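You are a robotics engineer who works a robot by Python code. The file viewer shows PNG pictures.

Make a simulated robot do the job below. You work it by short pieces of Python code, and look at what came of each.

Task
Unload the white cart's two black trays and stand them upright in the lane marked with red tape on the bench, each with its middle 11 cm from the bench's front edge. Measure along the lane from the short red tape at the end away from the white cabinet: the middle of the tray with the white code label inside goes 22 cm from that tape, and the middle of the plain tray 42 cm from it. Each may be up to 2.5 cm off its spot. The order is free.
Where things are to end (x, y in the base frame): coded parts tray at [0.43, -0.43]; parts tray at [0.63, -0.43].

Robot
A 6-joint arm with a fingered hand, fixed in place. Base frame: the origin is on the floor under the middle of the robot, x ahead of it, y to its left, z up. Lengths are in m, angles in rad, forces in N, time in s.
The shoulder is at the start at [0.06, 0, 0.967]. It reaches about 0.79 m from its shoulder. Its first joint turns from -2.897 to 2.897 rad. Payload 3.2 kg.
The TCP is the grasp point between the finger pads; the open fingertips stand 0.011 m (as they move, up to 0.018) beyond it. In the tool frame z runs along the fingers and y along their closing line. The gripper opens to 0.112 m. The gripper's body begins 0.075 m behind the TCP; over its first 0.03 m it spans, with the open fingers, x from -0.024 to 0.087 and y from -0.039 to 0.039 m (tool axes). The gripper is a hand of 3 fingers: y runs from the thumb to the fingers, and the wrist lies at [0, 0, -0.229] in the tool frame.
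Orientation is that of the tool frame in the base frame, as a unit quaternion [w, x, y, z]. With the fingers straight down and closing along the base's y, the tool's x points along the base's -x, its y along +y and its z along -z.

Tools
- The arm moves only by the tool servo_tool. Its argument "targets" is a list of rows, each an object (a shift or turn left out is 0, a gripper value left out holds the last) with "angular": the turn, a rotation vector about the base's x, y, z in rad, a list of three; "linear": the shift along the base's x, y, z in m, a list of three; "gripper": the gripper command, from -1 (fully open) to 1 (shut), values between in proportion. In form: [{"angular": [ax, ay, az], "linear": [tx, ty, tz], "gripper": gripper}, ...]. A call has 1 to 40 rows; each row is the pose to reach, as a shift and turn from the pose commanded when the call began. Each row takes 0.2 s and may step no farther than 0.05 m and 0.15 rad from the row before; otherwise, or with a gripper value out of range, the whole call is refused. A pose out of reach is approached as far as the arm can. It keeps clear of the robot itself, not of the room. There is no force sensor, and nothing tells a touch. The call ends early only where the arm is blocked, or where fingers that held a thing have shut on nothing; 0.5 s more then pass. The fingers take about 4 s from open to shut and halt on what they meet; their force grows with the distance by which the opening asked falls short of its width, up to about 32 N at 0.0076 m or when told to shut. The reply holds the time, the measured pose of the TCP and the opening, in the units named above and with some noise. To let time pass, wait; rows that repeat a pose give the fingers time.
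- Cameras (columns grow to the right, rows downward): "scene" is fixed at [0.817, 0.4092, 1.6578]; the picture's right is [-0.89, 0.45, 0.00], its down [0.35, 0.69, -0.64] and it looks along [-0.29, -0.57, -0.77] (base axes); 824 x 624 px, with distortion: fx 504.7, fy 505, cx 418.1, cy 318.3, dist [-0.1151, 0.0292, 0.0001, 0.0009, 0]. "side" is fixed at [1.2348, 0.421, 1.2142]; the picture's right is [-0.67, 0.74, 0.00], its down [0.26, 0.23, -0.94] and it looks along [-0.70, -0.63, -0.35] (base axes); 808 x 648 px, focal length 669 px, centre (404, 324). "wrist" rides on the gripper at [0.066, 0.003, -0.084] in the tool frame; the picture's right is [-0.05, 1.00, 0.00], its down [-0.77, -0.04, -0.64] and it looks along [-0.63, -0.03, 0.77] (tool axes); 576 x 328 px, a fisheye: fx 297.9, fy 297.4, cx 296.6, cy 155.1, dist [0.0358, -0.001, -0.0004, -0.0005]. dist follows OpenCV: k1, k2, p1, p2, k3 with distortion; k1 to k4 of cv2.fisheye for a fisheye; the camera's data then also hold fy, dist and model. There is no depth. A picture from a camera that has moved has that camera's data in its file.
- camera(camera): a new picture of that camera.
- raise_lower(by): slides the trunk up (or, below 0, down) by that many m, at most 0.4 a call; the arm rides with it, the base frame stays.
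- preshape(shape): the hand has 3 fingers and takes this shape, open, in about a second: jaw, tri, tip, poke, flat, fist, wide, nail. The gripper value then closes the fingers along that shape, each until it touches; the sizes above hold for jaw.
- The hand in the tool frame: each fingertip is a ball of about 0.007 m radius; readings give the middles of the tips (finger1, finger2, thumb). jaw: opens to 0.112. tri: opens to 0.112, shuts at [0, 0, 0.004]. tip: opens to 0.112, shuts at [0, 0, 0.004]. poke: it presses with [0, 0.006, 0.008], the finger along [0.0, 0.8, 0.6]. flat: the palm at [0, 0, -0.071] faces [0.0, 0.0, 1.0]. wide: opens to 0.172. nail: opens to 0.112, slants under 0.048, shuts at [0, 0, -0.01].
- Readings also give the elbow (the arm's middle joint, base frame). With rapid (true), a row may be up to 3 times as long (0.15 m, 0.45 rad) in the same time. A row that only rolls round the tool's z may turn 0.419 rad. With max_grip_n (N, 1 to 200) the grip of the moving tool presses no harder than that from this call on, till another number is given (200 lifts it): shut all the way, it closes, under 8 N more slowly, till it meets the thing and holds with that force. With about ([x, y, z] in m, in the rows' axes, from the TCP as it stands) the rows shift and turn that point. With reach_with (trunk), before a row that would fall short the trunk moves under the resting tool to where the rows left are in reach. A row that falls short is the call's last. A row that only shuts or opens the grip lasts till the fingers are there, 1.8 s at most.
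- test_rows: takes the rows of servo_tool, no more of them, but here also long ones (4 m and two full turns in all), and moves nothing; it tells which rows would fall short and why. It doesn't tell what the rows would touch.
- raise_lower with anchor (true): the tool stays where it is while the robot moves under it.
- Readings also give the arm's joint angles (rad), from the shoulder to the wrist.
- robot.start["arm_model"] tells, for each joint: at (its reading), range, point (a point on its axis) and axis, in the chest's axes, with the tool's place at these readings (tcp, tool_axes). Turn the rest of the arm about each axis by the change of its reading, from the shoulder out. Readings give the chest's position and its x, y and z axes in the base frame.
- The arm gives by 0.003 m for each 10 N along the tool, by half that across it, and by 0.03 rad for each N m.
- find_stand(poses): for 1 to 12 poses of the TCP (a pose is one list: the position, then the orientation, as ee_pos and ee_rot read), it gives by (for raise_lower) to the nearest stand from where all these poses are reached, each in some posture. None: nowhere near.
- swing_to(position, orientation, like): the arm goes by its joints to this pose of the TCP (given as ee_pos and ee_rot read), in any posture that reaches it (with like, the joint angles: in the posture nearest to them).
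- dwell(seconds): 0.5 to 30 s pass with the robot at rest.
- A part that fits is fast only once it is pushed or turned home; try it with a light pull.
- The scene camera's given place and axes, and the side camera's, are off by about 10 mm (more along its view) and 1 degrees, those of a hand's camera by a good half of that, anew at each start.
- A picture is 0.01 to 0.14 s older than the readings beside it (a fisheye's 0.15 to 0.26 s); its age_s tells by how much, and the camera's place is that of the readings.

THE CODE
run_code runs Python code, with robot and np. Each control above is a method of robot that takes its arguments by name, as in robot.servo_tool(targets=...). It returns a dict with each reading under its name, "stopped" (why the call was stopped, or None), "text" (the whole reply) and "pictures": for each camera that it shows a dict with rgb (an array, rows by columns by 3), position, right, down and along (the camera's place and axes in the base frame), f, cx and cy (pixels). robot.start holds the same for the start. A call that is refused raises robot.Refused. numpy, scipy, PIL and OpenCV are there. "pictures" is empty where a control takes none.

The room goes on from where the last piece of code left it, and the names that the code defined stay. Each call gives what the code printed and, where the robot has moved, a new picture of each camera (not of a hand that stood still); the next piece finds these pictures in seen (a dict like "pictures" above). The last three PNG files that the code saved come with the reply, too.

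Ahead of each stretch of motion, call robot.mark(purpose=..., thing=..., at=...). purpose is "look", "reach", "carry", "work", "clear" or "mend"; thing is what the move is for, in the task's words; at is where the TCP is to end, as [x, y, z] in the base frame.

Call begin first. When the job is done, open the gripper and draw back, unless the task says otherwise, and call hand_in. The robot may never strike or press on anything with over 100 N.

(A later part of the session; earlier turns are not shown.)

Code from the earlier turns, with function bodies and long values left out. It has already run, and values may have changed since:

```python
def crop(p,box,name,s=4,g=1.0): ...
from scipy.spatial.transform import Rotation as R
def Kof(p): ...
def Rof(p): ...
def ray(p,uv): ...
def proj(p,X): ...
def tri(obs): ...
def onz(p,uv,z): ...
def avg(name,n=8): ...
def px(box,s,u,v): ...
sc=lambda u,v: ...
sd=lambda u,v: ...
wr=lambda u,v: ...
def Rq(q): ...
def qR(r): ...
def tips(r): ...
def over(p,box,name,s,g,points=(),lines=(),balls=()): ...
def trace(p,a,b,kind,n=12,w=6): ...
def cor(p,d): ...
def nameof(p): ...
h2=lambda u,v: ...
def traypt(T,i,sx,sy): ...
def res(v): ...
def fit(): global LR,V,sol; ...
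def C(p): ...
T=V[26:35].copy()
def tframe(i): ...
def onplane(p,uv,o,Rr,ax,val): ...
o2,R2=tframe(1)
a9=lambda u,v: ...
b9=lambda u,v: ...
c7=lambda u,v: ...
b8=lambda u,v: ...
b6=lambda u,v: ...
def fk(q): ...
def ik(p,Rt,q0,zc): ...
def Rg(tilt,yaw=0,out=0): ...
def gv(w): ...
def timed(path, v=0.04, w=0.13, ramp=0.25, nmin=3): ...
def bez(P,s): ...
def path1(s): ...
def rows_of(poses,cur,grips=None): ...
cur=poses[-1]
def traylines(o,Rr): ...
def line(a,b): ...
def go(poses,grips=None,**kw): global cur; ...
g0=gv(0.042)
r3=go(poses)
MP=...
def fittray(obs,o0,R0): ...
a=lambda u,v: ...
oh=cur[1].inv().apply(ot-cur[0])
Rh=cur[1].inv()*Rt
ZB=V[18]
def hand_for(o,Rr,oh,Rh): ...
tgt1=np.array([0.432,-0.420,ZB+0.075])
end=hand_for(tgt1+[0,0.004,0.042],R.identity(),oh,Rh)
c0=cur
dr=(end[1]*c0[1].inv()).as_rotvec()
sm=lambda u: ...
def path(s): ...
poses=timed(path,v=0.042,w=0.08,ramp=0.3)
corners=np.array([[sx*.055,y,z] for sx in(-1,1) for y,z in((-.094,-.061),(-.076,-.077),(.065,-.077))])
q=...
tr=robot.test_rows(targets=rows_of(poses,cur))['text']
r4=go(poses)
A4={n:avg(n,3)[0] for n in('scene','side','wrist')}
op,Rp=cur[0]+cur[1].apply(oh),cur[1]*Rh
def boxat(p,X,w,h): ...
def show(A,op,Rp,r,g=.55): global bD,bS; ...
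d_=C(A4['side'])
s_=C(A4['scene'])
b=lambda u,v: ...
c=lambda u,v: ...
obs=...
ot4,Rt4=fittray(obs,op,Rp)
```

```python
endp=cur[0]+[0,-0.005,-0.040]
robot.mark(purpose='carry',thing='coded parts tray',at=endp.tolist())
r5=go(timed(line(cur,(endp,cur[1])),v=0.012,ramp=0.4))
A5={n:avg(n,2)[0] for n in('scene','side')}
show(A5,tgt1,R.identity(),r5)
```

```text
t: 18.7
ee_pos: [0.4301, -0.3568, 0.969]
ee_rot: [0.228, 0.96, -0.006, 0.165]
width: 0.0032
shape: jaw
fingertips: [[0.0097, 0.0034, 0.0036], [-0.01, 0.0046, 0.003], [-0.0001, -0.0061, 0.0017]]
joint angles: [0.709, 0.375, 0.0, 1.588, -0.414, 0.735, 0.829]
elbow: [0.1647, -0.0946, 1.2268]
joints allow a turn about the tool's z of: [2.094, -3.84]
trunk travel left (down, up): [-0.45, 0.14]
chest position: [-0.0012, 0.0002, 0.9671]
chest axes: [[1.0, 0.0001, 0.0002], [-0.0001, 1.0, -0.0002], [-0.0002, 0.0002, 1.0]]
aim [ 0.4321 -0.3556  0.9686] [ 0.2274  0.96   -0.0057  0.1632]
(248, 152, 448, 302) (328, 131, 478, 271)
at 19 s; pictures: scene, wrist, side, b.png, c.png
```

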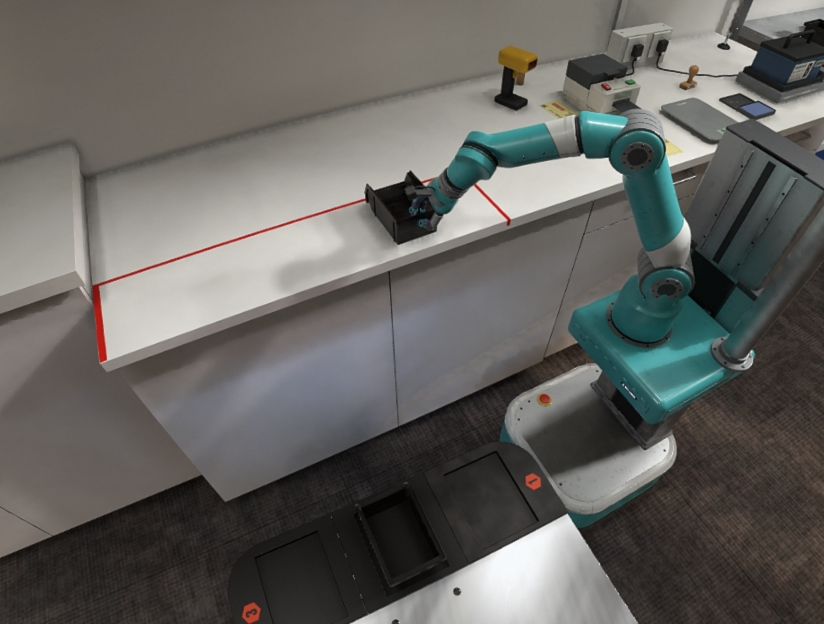

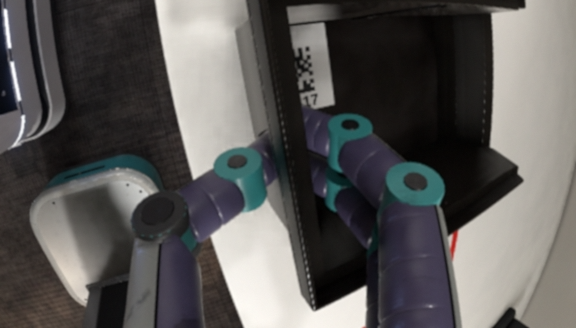

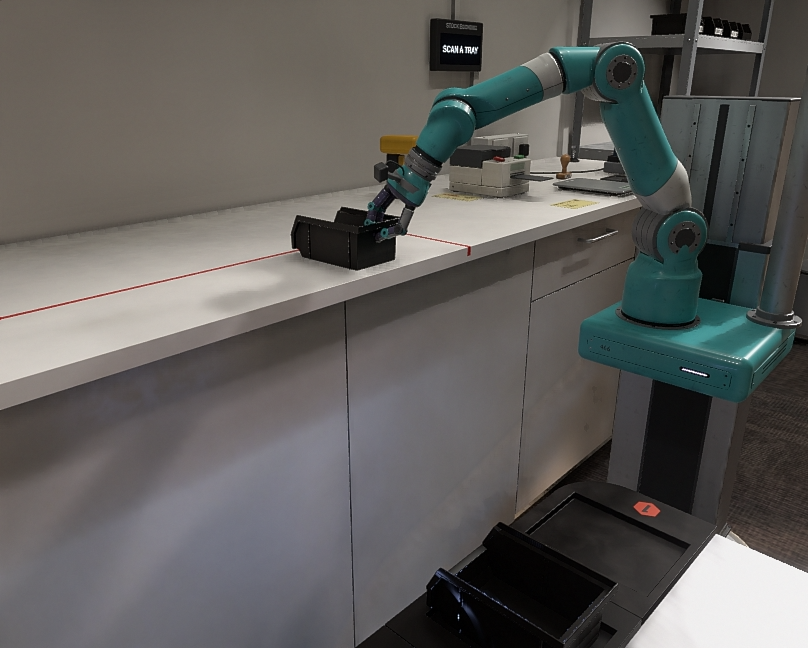

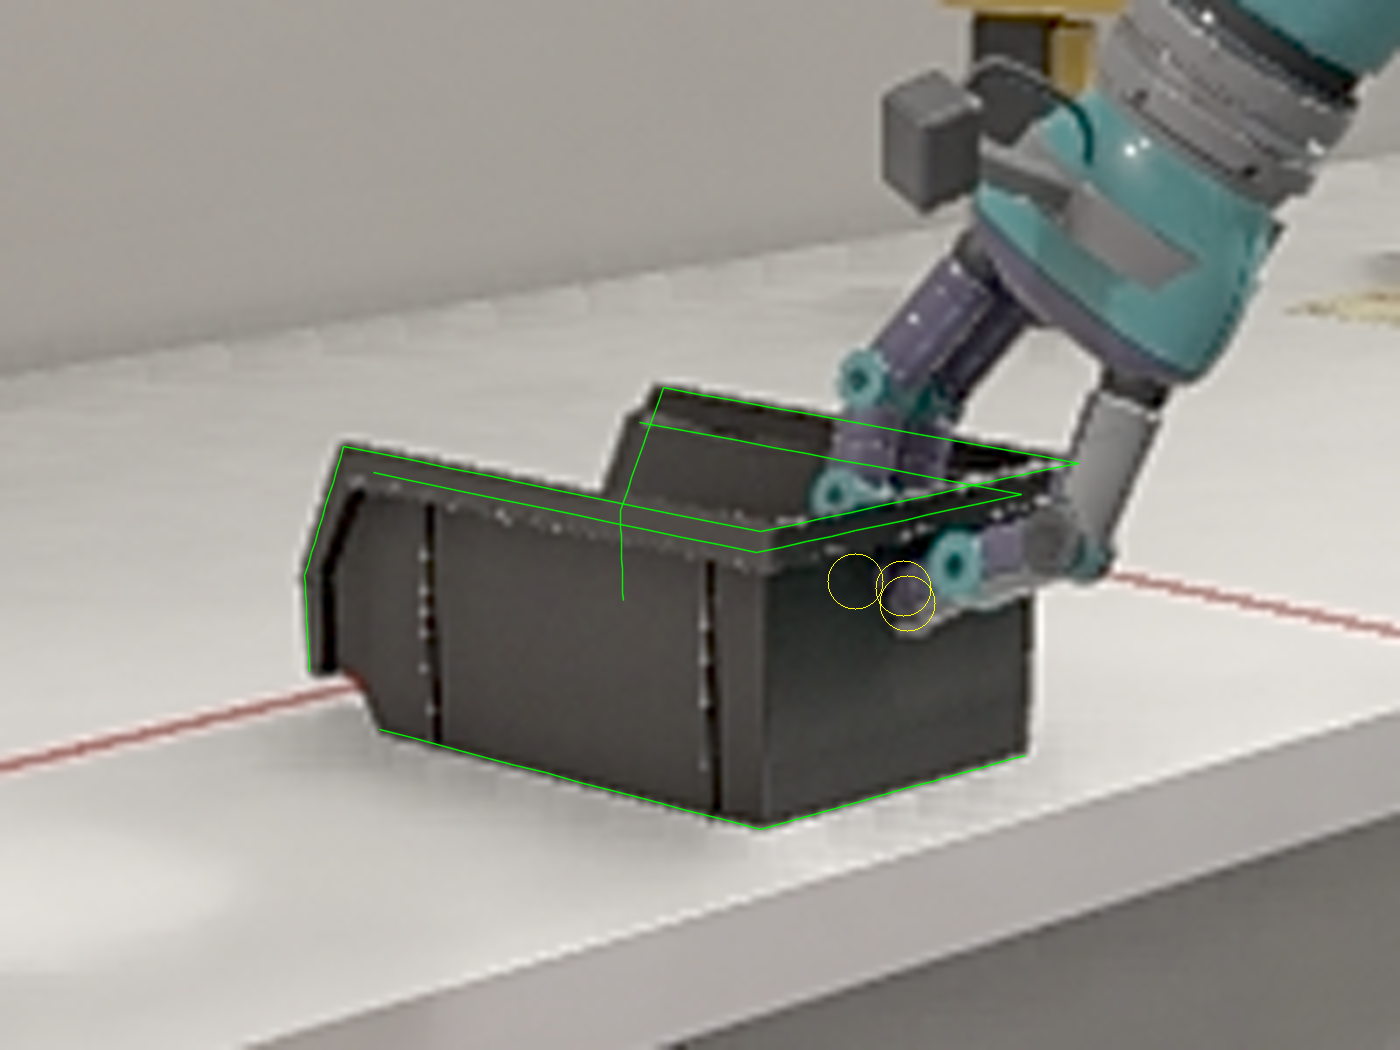

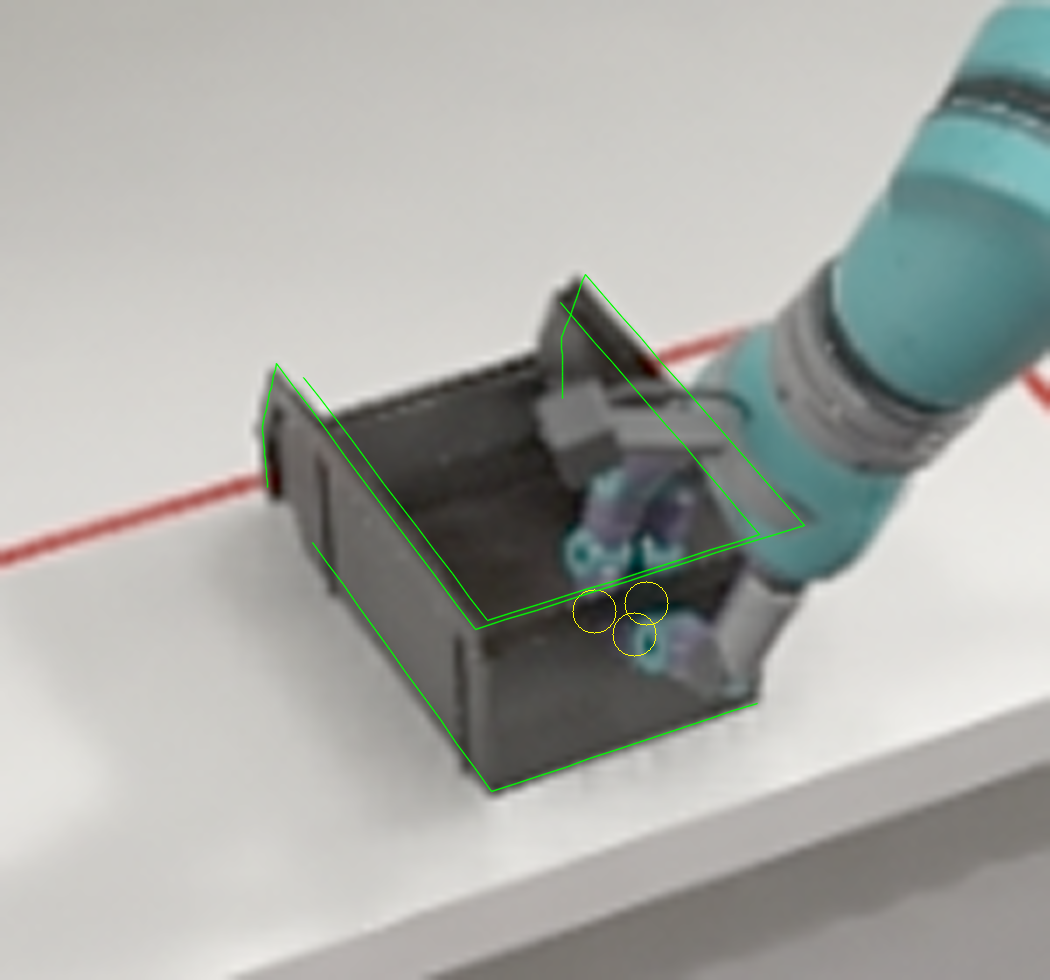

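```python
c0=cur;endp=c0[0]+[0,0.012,0.066]
robot.mark(purpose='clear',thing='coded parts tray',at=endp.tolist())
poses=[c0]+timed(lambda s:(bez([c0[0],c0[0]+[0,0.003,0.05],endp],s),c0[1]),v=0.022,ramp=0.3)
r6=go(poses,[g0]*len(poses))
t2=41
G2=o2+R2.apply([0.001,0.064,-0.023]);RG2=Rg(t2,T[5])
pre2=G2+[0,0,0.075]
c0=cur;dr=(RG2*c0[1].inv()).as_rotvec()
def path(s): return bez([c0[0],c0[0]+[.04,.2,.04],[.69,.19,.92],pre2],s),R.from_rotvec(dr*sm(s/0.85))*c0[1]
poses=timed(path,v=0.046,w=0.1,ramp=0.25)
q=np.array(r6['joint angles'])
for p,rr in poses:
    q,e=ik(p,rr,q,.967);print(p,q.round(2),round(e,4))
print(robot.test_rows(targets=rows_of(poses,cur))['text'])
```

```text
t: 21.4
ee_pos: [0.4318, -0.3459, 1.0337]
ee_rot: [0.228, 0.96, -0.006, 0.165]
width: 0.0418
shape: jaw
fingertips: [[0.0105, 0.027, 0.0036], [-0.0098, 0.0266, 0.0048], [0.0001, -0.0289, 0.0036]]
joint angles: [0.684, 0.314, 0.0, 1.428, -0.457, 0.997, 0.719]
elbow: [0.1579, -0.0766, 1.2386]
joints allow a turn about the tool's z of: [2.269, -3.665]
trunk travel left (down, up): [-0.45, 0.14]
chest position: [-0.001, -0.0, 0.967]
chest axes: [[1.0, 0.0, 0.0], [0.0, 1.0, 0.0], [0.0, 0.0, 1.0]]
aim [ 0.4321 -0.3436  1.0346] [ 0.2274  0.96   -0.0057  0.1632]
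[ 0.4329 -0.3395  1.0354] [ 0.67  0.31  0.    1.43 -0.47  1.01  0.73] 0.0
[ 0.4357 -0.327   1.0375] [ 0.64  0.29  0.    1.45 -0.49  1.02  0.77] 0.0
[ 0.4411 -0.3063  1.0398] [ 0.59  0.26  0.    1.48 -0.52  1.02  0.82] 0.0
[ 0.4499 -0.2775  1.041 ] [ 0.52  0.23  0.    1.51 -0.54  1.03  0.9 ] 0.0
[ 0.4628 -0.241   1.0399] [ 0.43  0.21  0.    1.55 -0.57  1.04  1.  ] 0.0
[ 0.4795 -0.1992  1.0353] [ 0.33  0.2   0.    1.58 -0.58  1.03  1.12] 0.0
[ 0.4975 -0.1584  1.0279] [ 0.23  0.21  0.    1.6  -0.58  1.    1.23] 0.0
[ 0.5165 -0.1185  1.0182] [ 0.14  0.23  0.    1.6  -0.58  0.96  1.35] 0.0
[ 0.5363 -0.0795  1.0063] [ 0.06  0.27  0.    1.6  -0.58  0.91  1.47] 0.0
[ 0.5565 -0.0415  0.9925] [-0.02  0.32 -0.    1.59 -0.57  0.85  1.59] 0.0
[ 0.5772 -0.0045  0.9768] [-0.09  0.38 -0.    1.56 -0.57  0.78  1.7 ] 0.0
[0.5981 0.0316 0.9592] [-0.15  0.46 -0.    1.52 -0.57  0.71  1.81] 0.0
[0.6193 0.0664 0.9396] [-0.21  0.55  0.    1.46 -0.59  0.65  1.92] 0.0
[0.6404 0.0999 0.9177] [-0.25  0.65  0.    1.39 -0.61  0.59  2.02] 0.0
[0.6613 0.1316 0.8931] [-0.3   0.76  0.    1.28 -0.64  0.56  2.11] 0.0
[0.6817 0.1608 0.8653] [-0.33  0.9   0.    1.14 -0.66  0.56  2.16] 0.0
[0.6982 0.1828 0.838 ] [-0.36  1.03  0.    0.97 -0.67  0.6   2.16] 0.0
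[0.7098 0.1967 0.8139] [-0.38  1.16  0.    0.8  -0.66  0.65  2.14] 0.0
[0.7168 0.204  0.7949] [-0.39  1.25 -0.    0.68 -0.66  0.69  2.11] 0.0
[0.7202 0.2067 0.7827] [-0.39  1.31 -0.    0.6  -0.65  0.71  2.09] 0.0
[0.7212 0.2073 0.7785] [-0.39  1.33 -0.    0.57 -0.65  0.72  2.09] 0.0
every row is in reach
fingertips at the last pose, as now bent (base frame): [[0.73, 0.179, 0.781], [0.716, 0.179, 0.767], [0.723, 0.235, 0.776]]
at 21 s; pictures: scene, wrist, side
```

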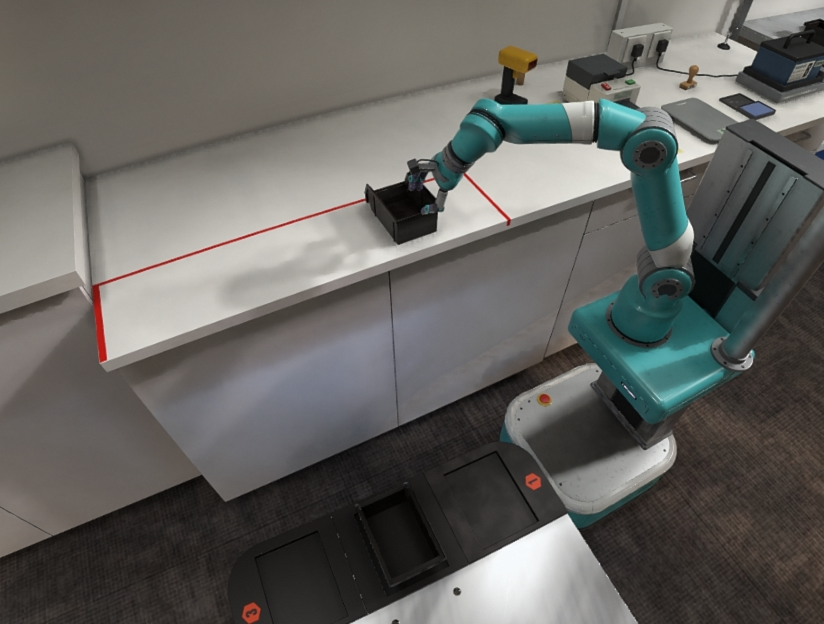

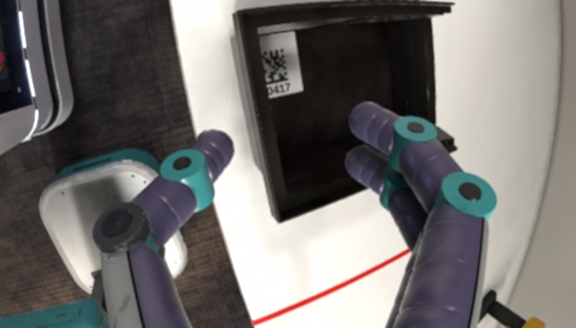

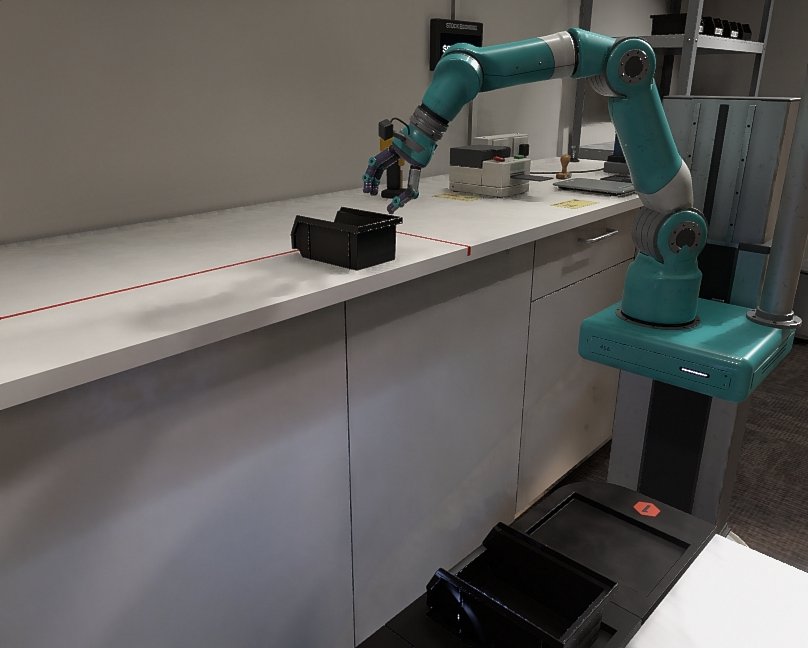

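```python
robot.mark(purpose='reach',thing='plain parts tray',at=G2.tolist())
r7=go(poses)
A7={n:avg(n,3)[0] for n in('scene','side','wrist')}
show(A7,o2,R2,r7,.5)
over(C(A7['wrist']),(150,0,576,280),'a.png',3,.5,lines=traylines(o2,R2),balls=tips(r7))
print(R2.inv().apply(tips(r7)-o2))
print(robot.test_rows(targets=rows_of(timed(line(cur,(G2,RG2)),v=.018),cur))['text'])
print(ik(G2,RG2,np.array(r7['joint angles']),.967))
```

```text
t: 26.1
ee_pos: [0.7198, 0.2053, 0.7779]
ee_rot: [0.002, 0.937, -0.009, 0.35]
width: 0.0421
shape: jaw
fingertips: [[0.0096, 0.0273, 0.0045], [-0.0098, 0.0266, 0.0048], [0.0001, -0.0289, 0.0036]]
joint angles: [-0.387, 1.311, 0.0, 0.618, -0.656, 0.684, 2.117]
elbow: [0.3335, 0.1105, 1.0105]
joints allow a turn about the tool's z of: [0.873, -5.061]
trunk travel left (down, up): [-0.45, 0.14]
chest position: [-0.001, 0.0001, 0.967]
chest axes: [[1.0, 0.0, 0.0], [0.0, 1.0, -0.0001], [0.0, 0.0001, 1.0]]
aim [0.7212 0.2073 0.7785] [ 0.0029  0.9366 -0.0079  0.3502]
(426, 498, 626, 648) (324, 465, 474, 605)
[[ 0.0098  0.0346  0.0542]
 [-0.0046  0.0354  0.0412]
 [ 0.0021  0.0909  0.0488]]
every row is in reach
fingertips at the last pose, as now bent (base frame): [[0.73, 0.178, 0.706], [0.716, 0.179, 0.692], [0.723, 0.235, 0.701]]
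(array([-0.389 ,  1.5916,  0.    ,  0.3022, -0.6463,  0.7254,  2.0778]), np.float64(6.792196759516183e-07))
at 26 s; pictures: scene, wrist, side, b.png, c.png, a.png
```

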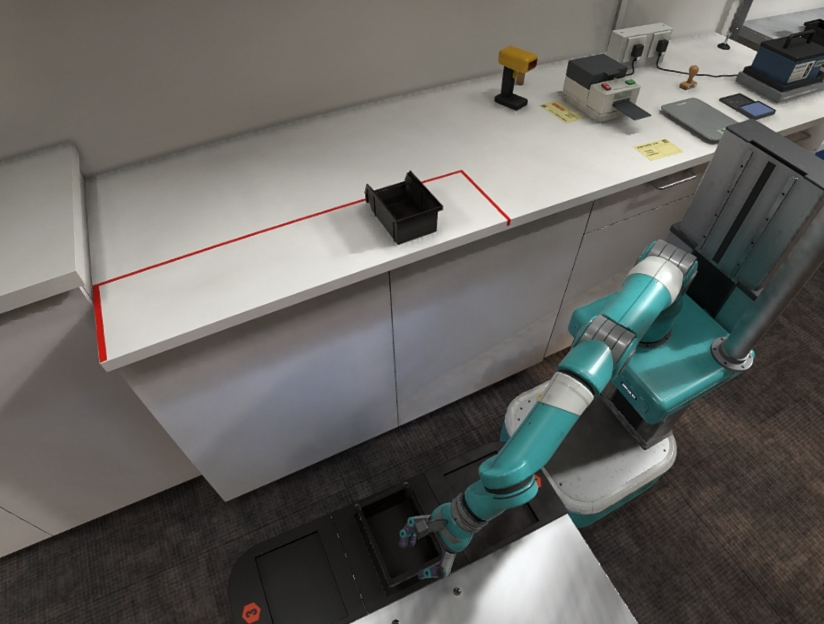

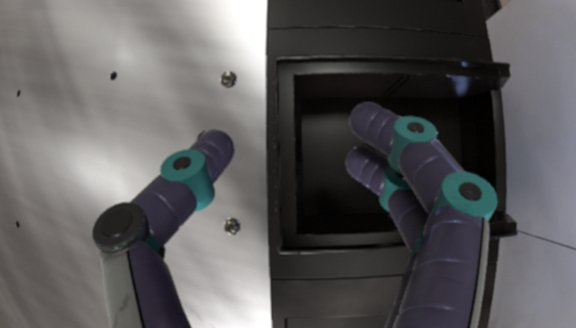

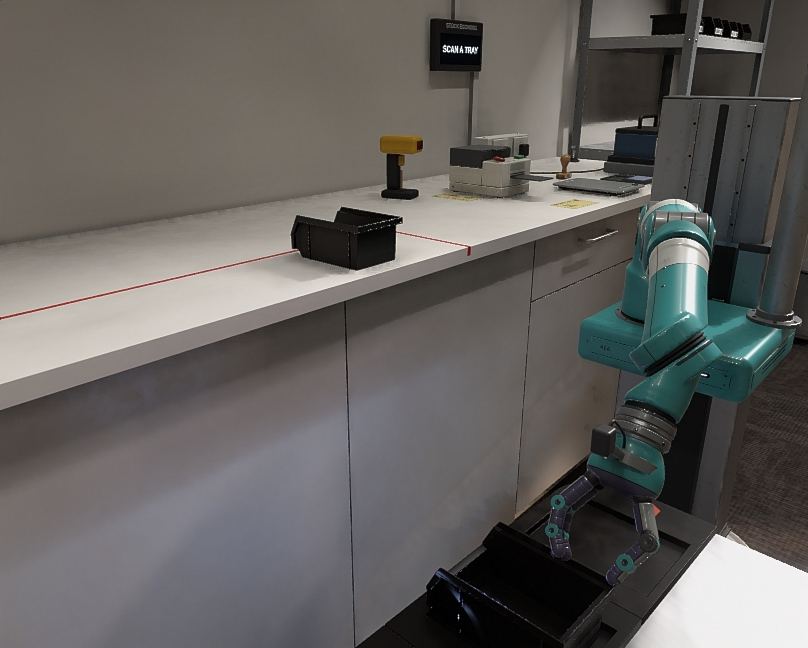

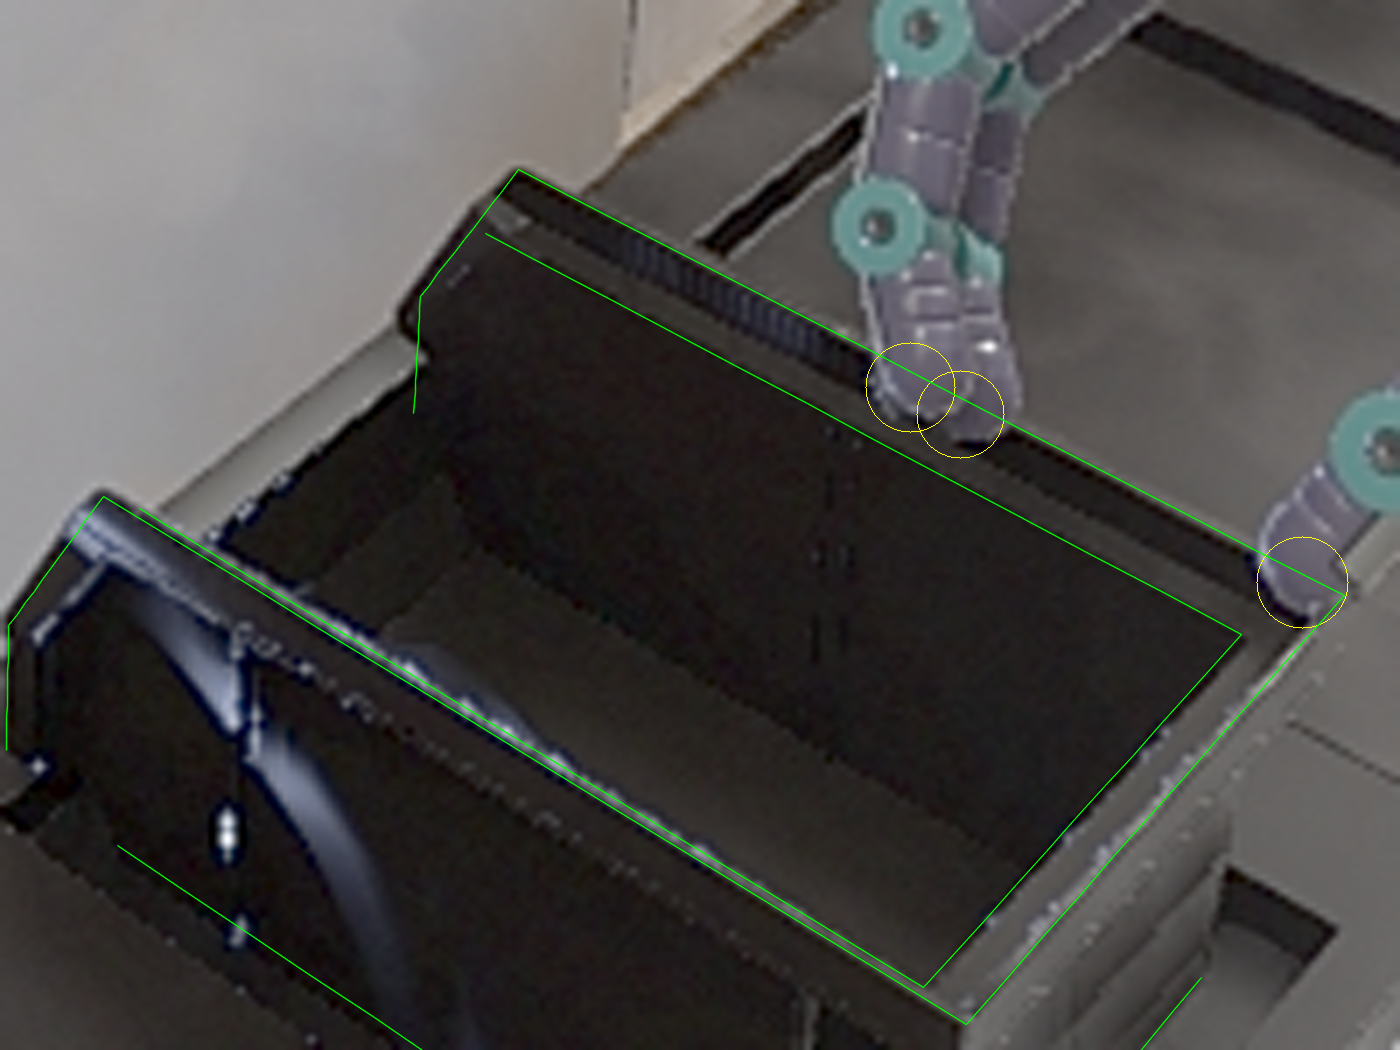

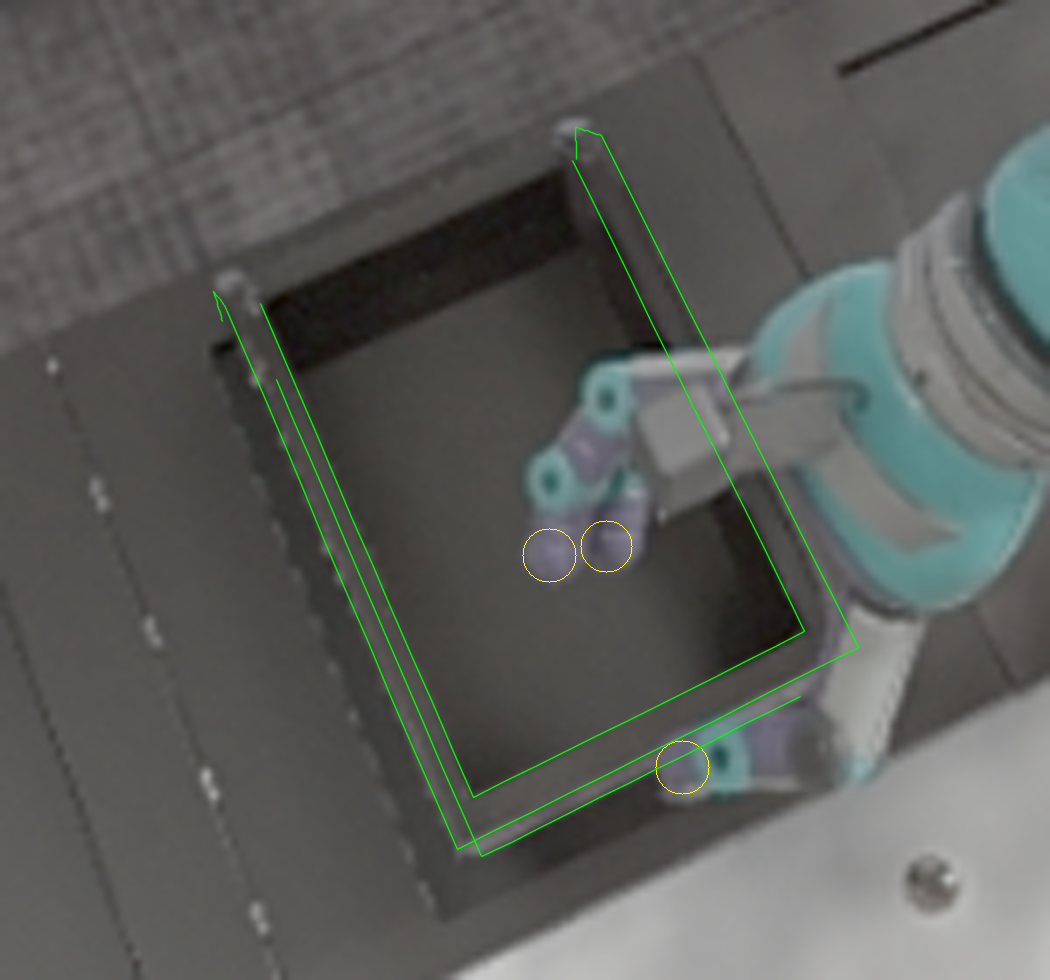

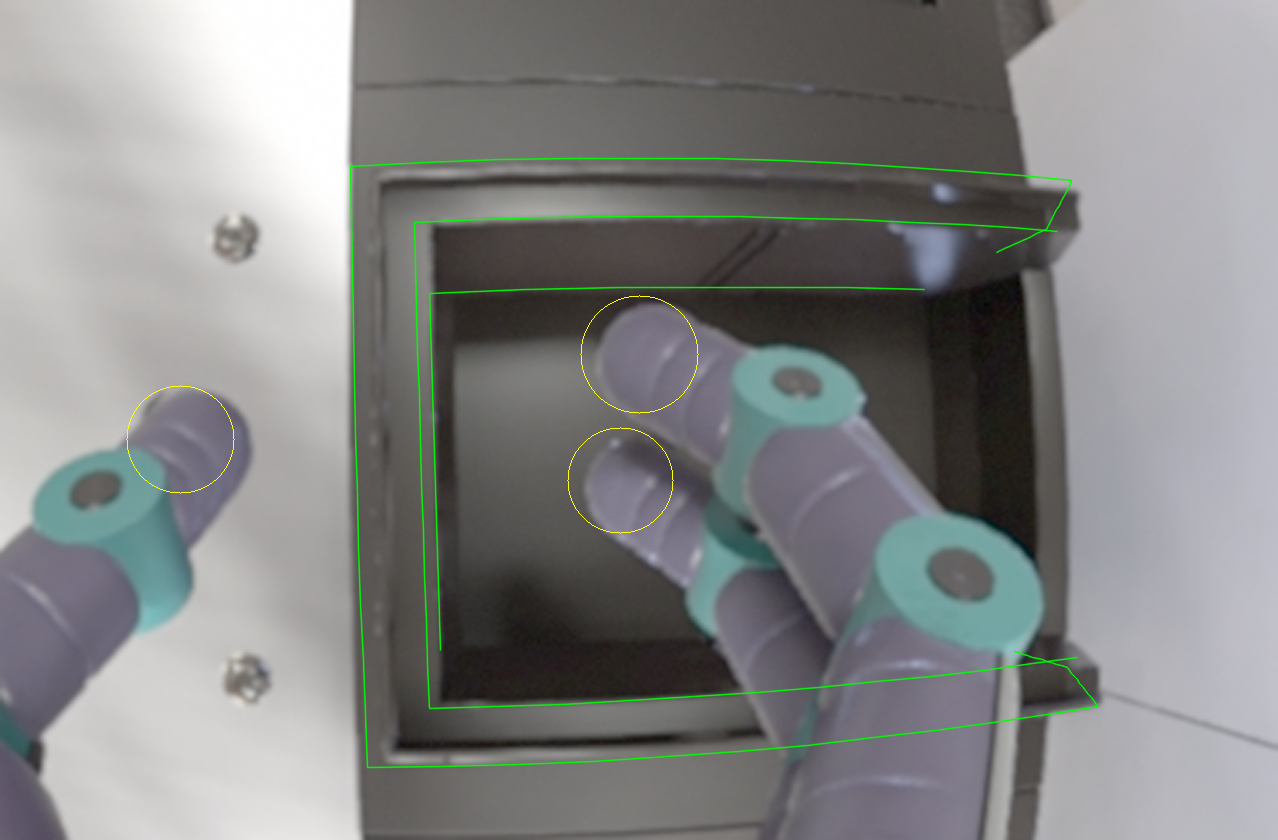

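```python
r8=robot.raise_lower(by=-0.075);print(r8['text']);cur=(cur[0]+[0,0,-0.075],cur[1])
A8={n:avg(n,3)[0] for n in('scene','side','wrist')}
show(A8,o2,R2,r8,.5)
print(R2.inv().apply(tips(r8)-o2))
```

```text
t: 27.6
ee_pos: [0.7197, 0.2065, 0.7037]
ee_rot: [0.002, 0.937, -0.009, 0.35]
width: 0.0421
shape: jaw
fingertips: [[0.0096, 0.0273, 0.0045], [-0.0098, 0.0266, 0.0048], [0.0001, -0.0289, 0.0036]]
joint angles: [-0.387, 1.309, 0.0, 0.623, -0.66, 0.684, 2.121]
elbow: [0.3323, 0.1131, 0.9351]
trunk travel left (down, up): [-0.375, 0.215]
chest position: [0.0006, -0.0004, 0.8918]
chest axes: [[1.0, 0.0, 0.0], [0.0, 1.0, -0.0001], [0.0, 0.0001, 1.0]]
(426, 498, 626, 648) (324, 465, 474, 605)
[[ 0.0097  0.0358 -0.02  ]
 [-0.0047  0.0366 -0.033 ]
 [ 0.002   0.0921 -0.0254]]
at 28 s; pictures: scene, wrist, side, b.png, c.png
```

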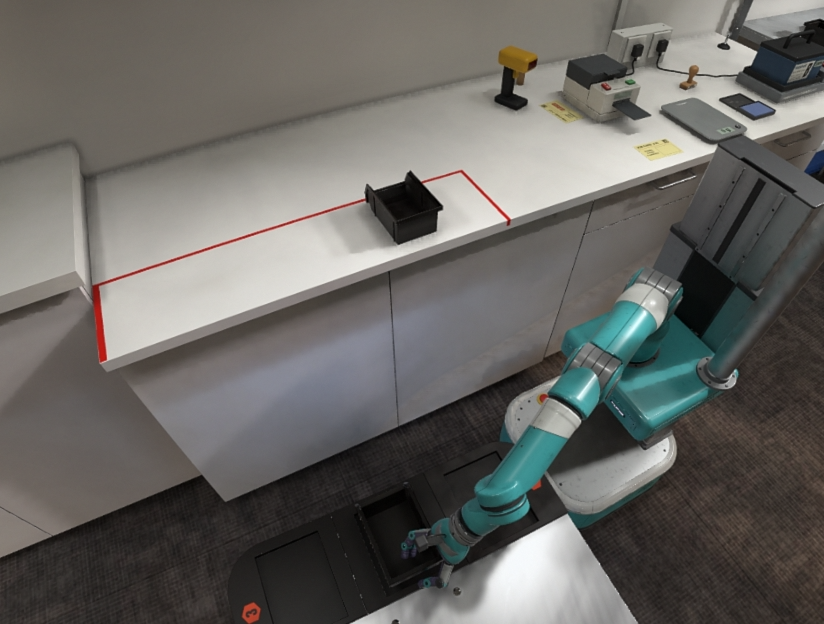

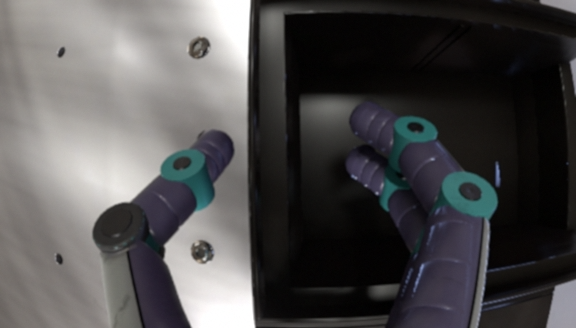

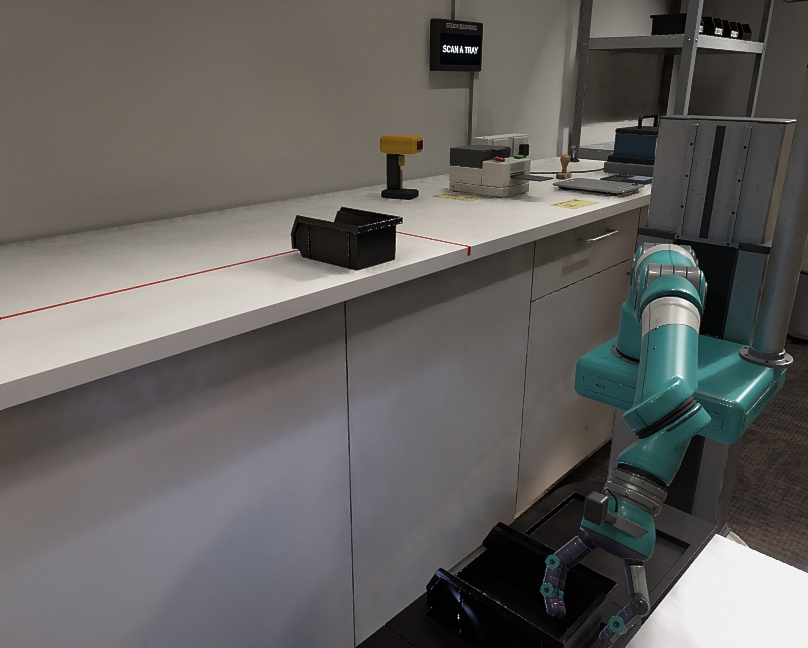

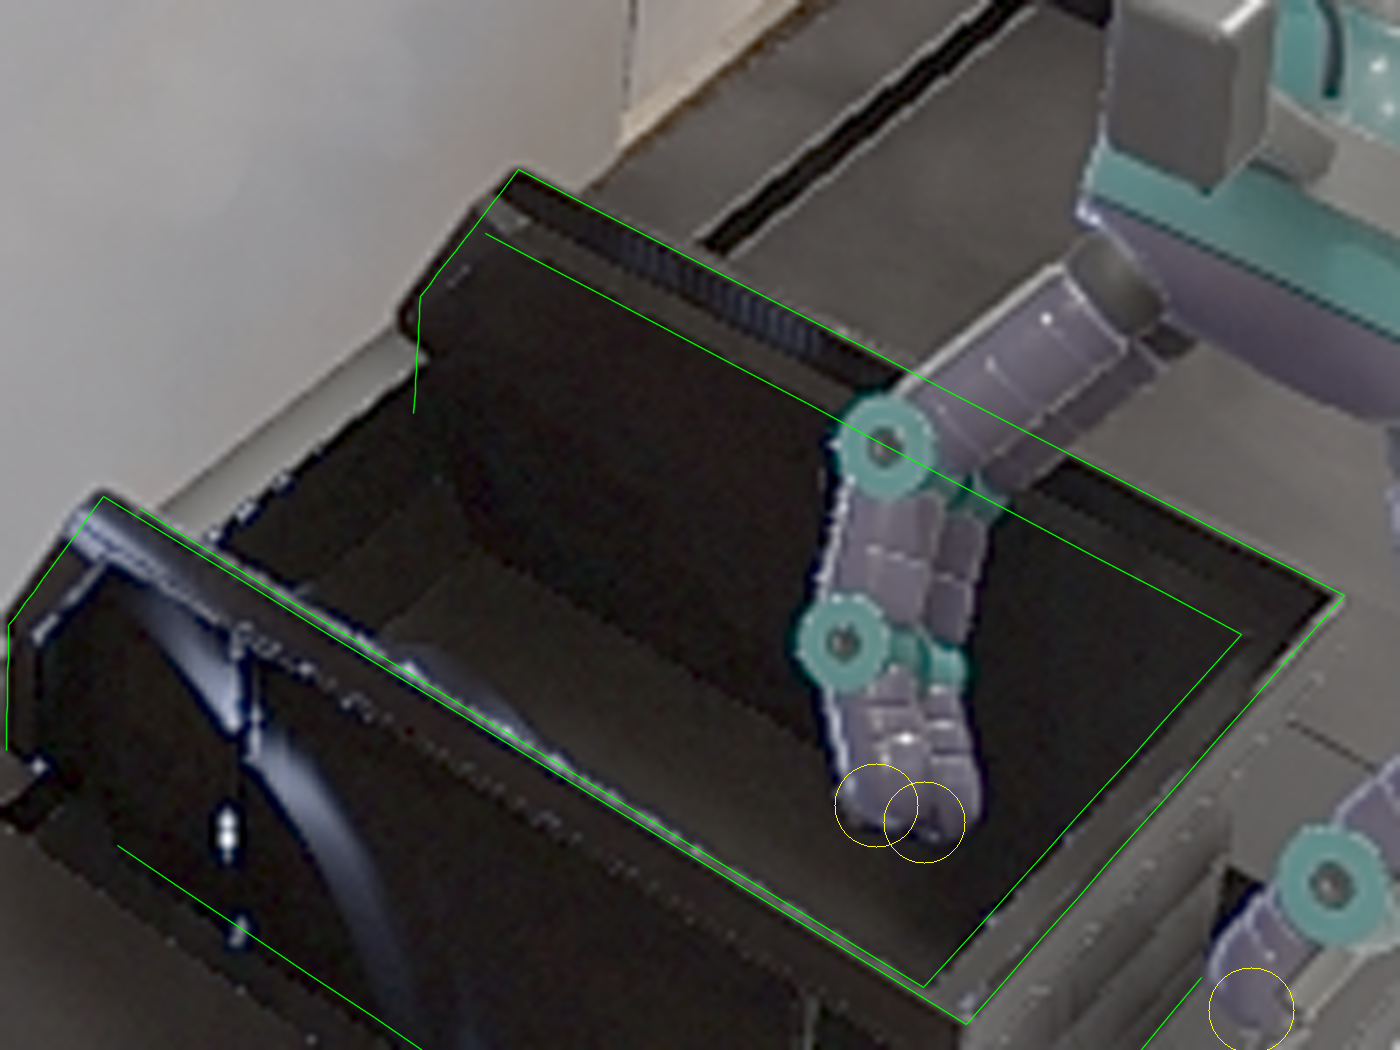

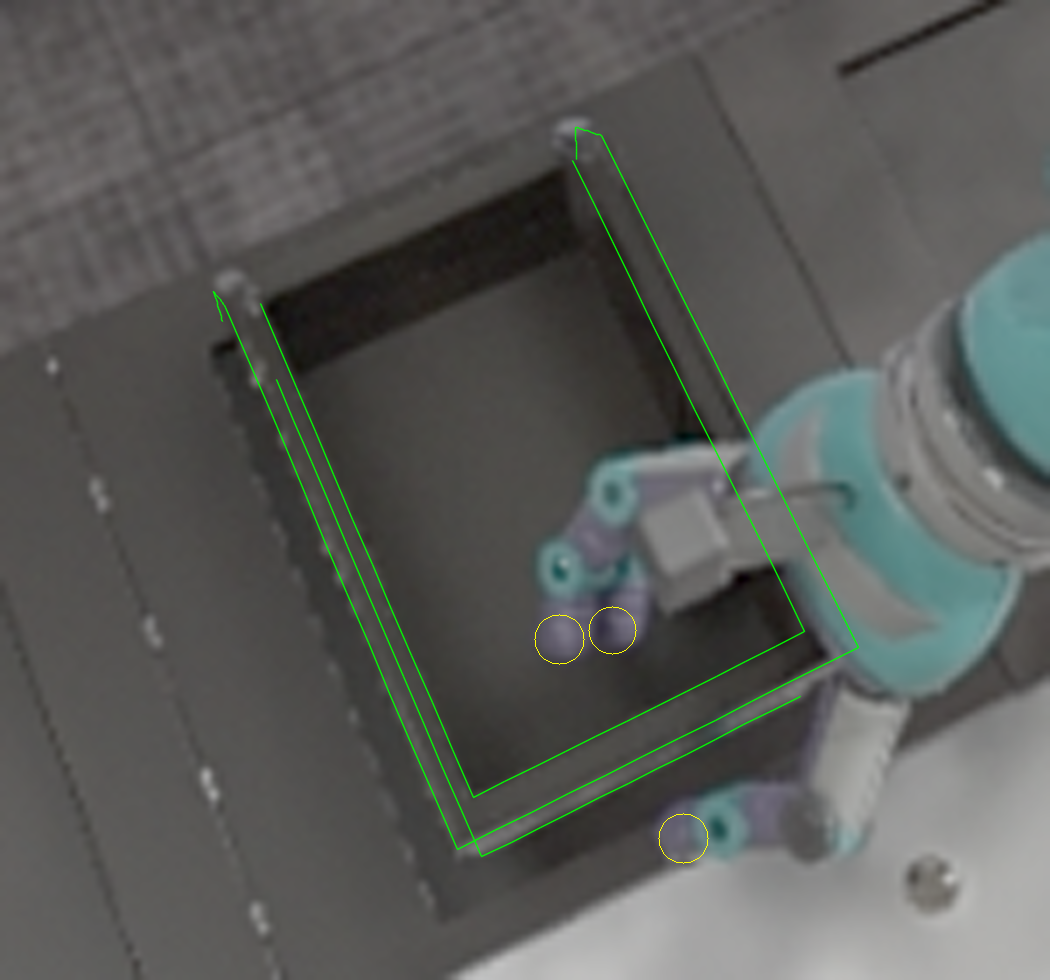

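```python
r9=go([cur],[1.0])
A9={n:avg(n,3)[0] for n in('scene','side','wrist')}
show(A9,o2,R2,r9,.5)
over(C(A9['wrist']),(100,0,576,328),'a.png',3,.5,lines=traylines(o2,R2),balls=tips(r9))
```

```text
t: 29.9
ee_pos: [0.7195, 0.2063, 0.7035]
ee_rot: [0.004, 0.936, -0.009, 0.352]
width: 0.0028
shape: jaw
fingertips: [[0.0104, 0.0042, 0.0034], [-0.0102, 0.0041, 0.0042], [-0.0002, -0.0067, 0.0018]]
joint angles: [-0.389, 1.311, 0.0, 0.62, -0.668, 0.689, 2.126]
elbow: [0.334, 0.1101, 0.9351]
joints allow a turn about the tool's z of: [0.873, -5.061]
trunk travel left (down, up): [-0.375, 0.215]
chest position: [0.0005, -0.0004, 0.8919]
chest axes: [[1.0, 0.0, 0.0001], [0.0, 1.0, -0.0001], [-0.0001, 0.0001, 1.0]]
aim [0.7212 0.2073 0.7035] [ 0.0029  0.9366 -0.0079  0.3502]
(426, 498, 626, 648) (324, 465, 474, 605)
at 30 s; pictures: scene, wrist, side, b.png, c.png, a.png
```

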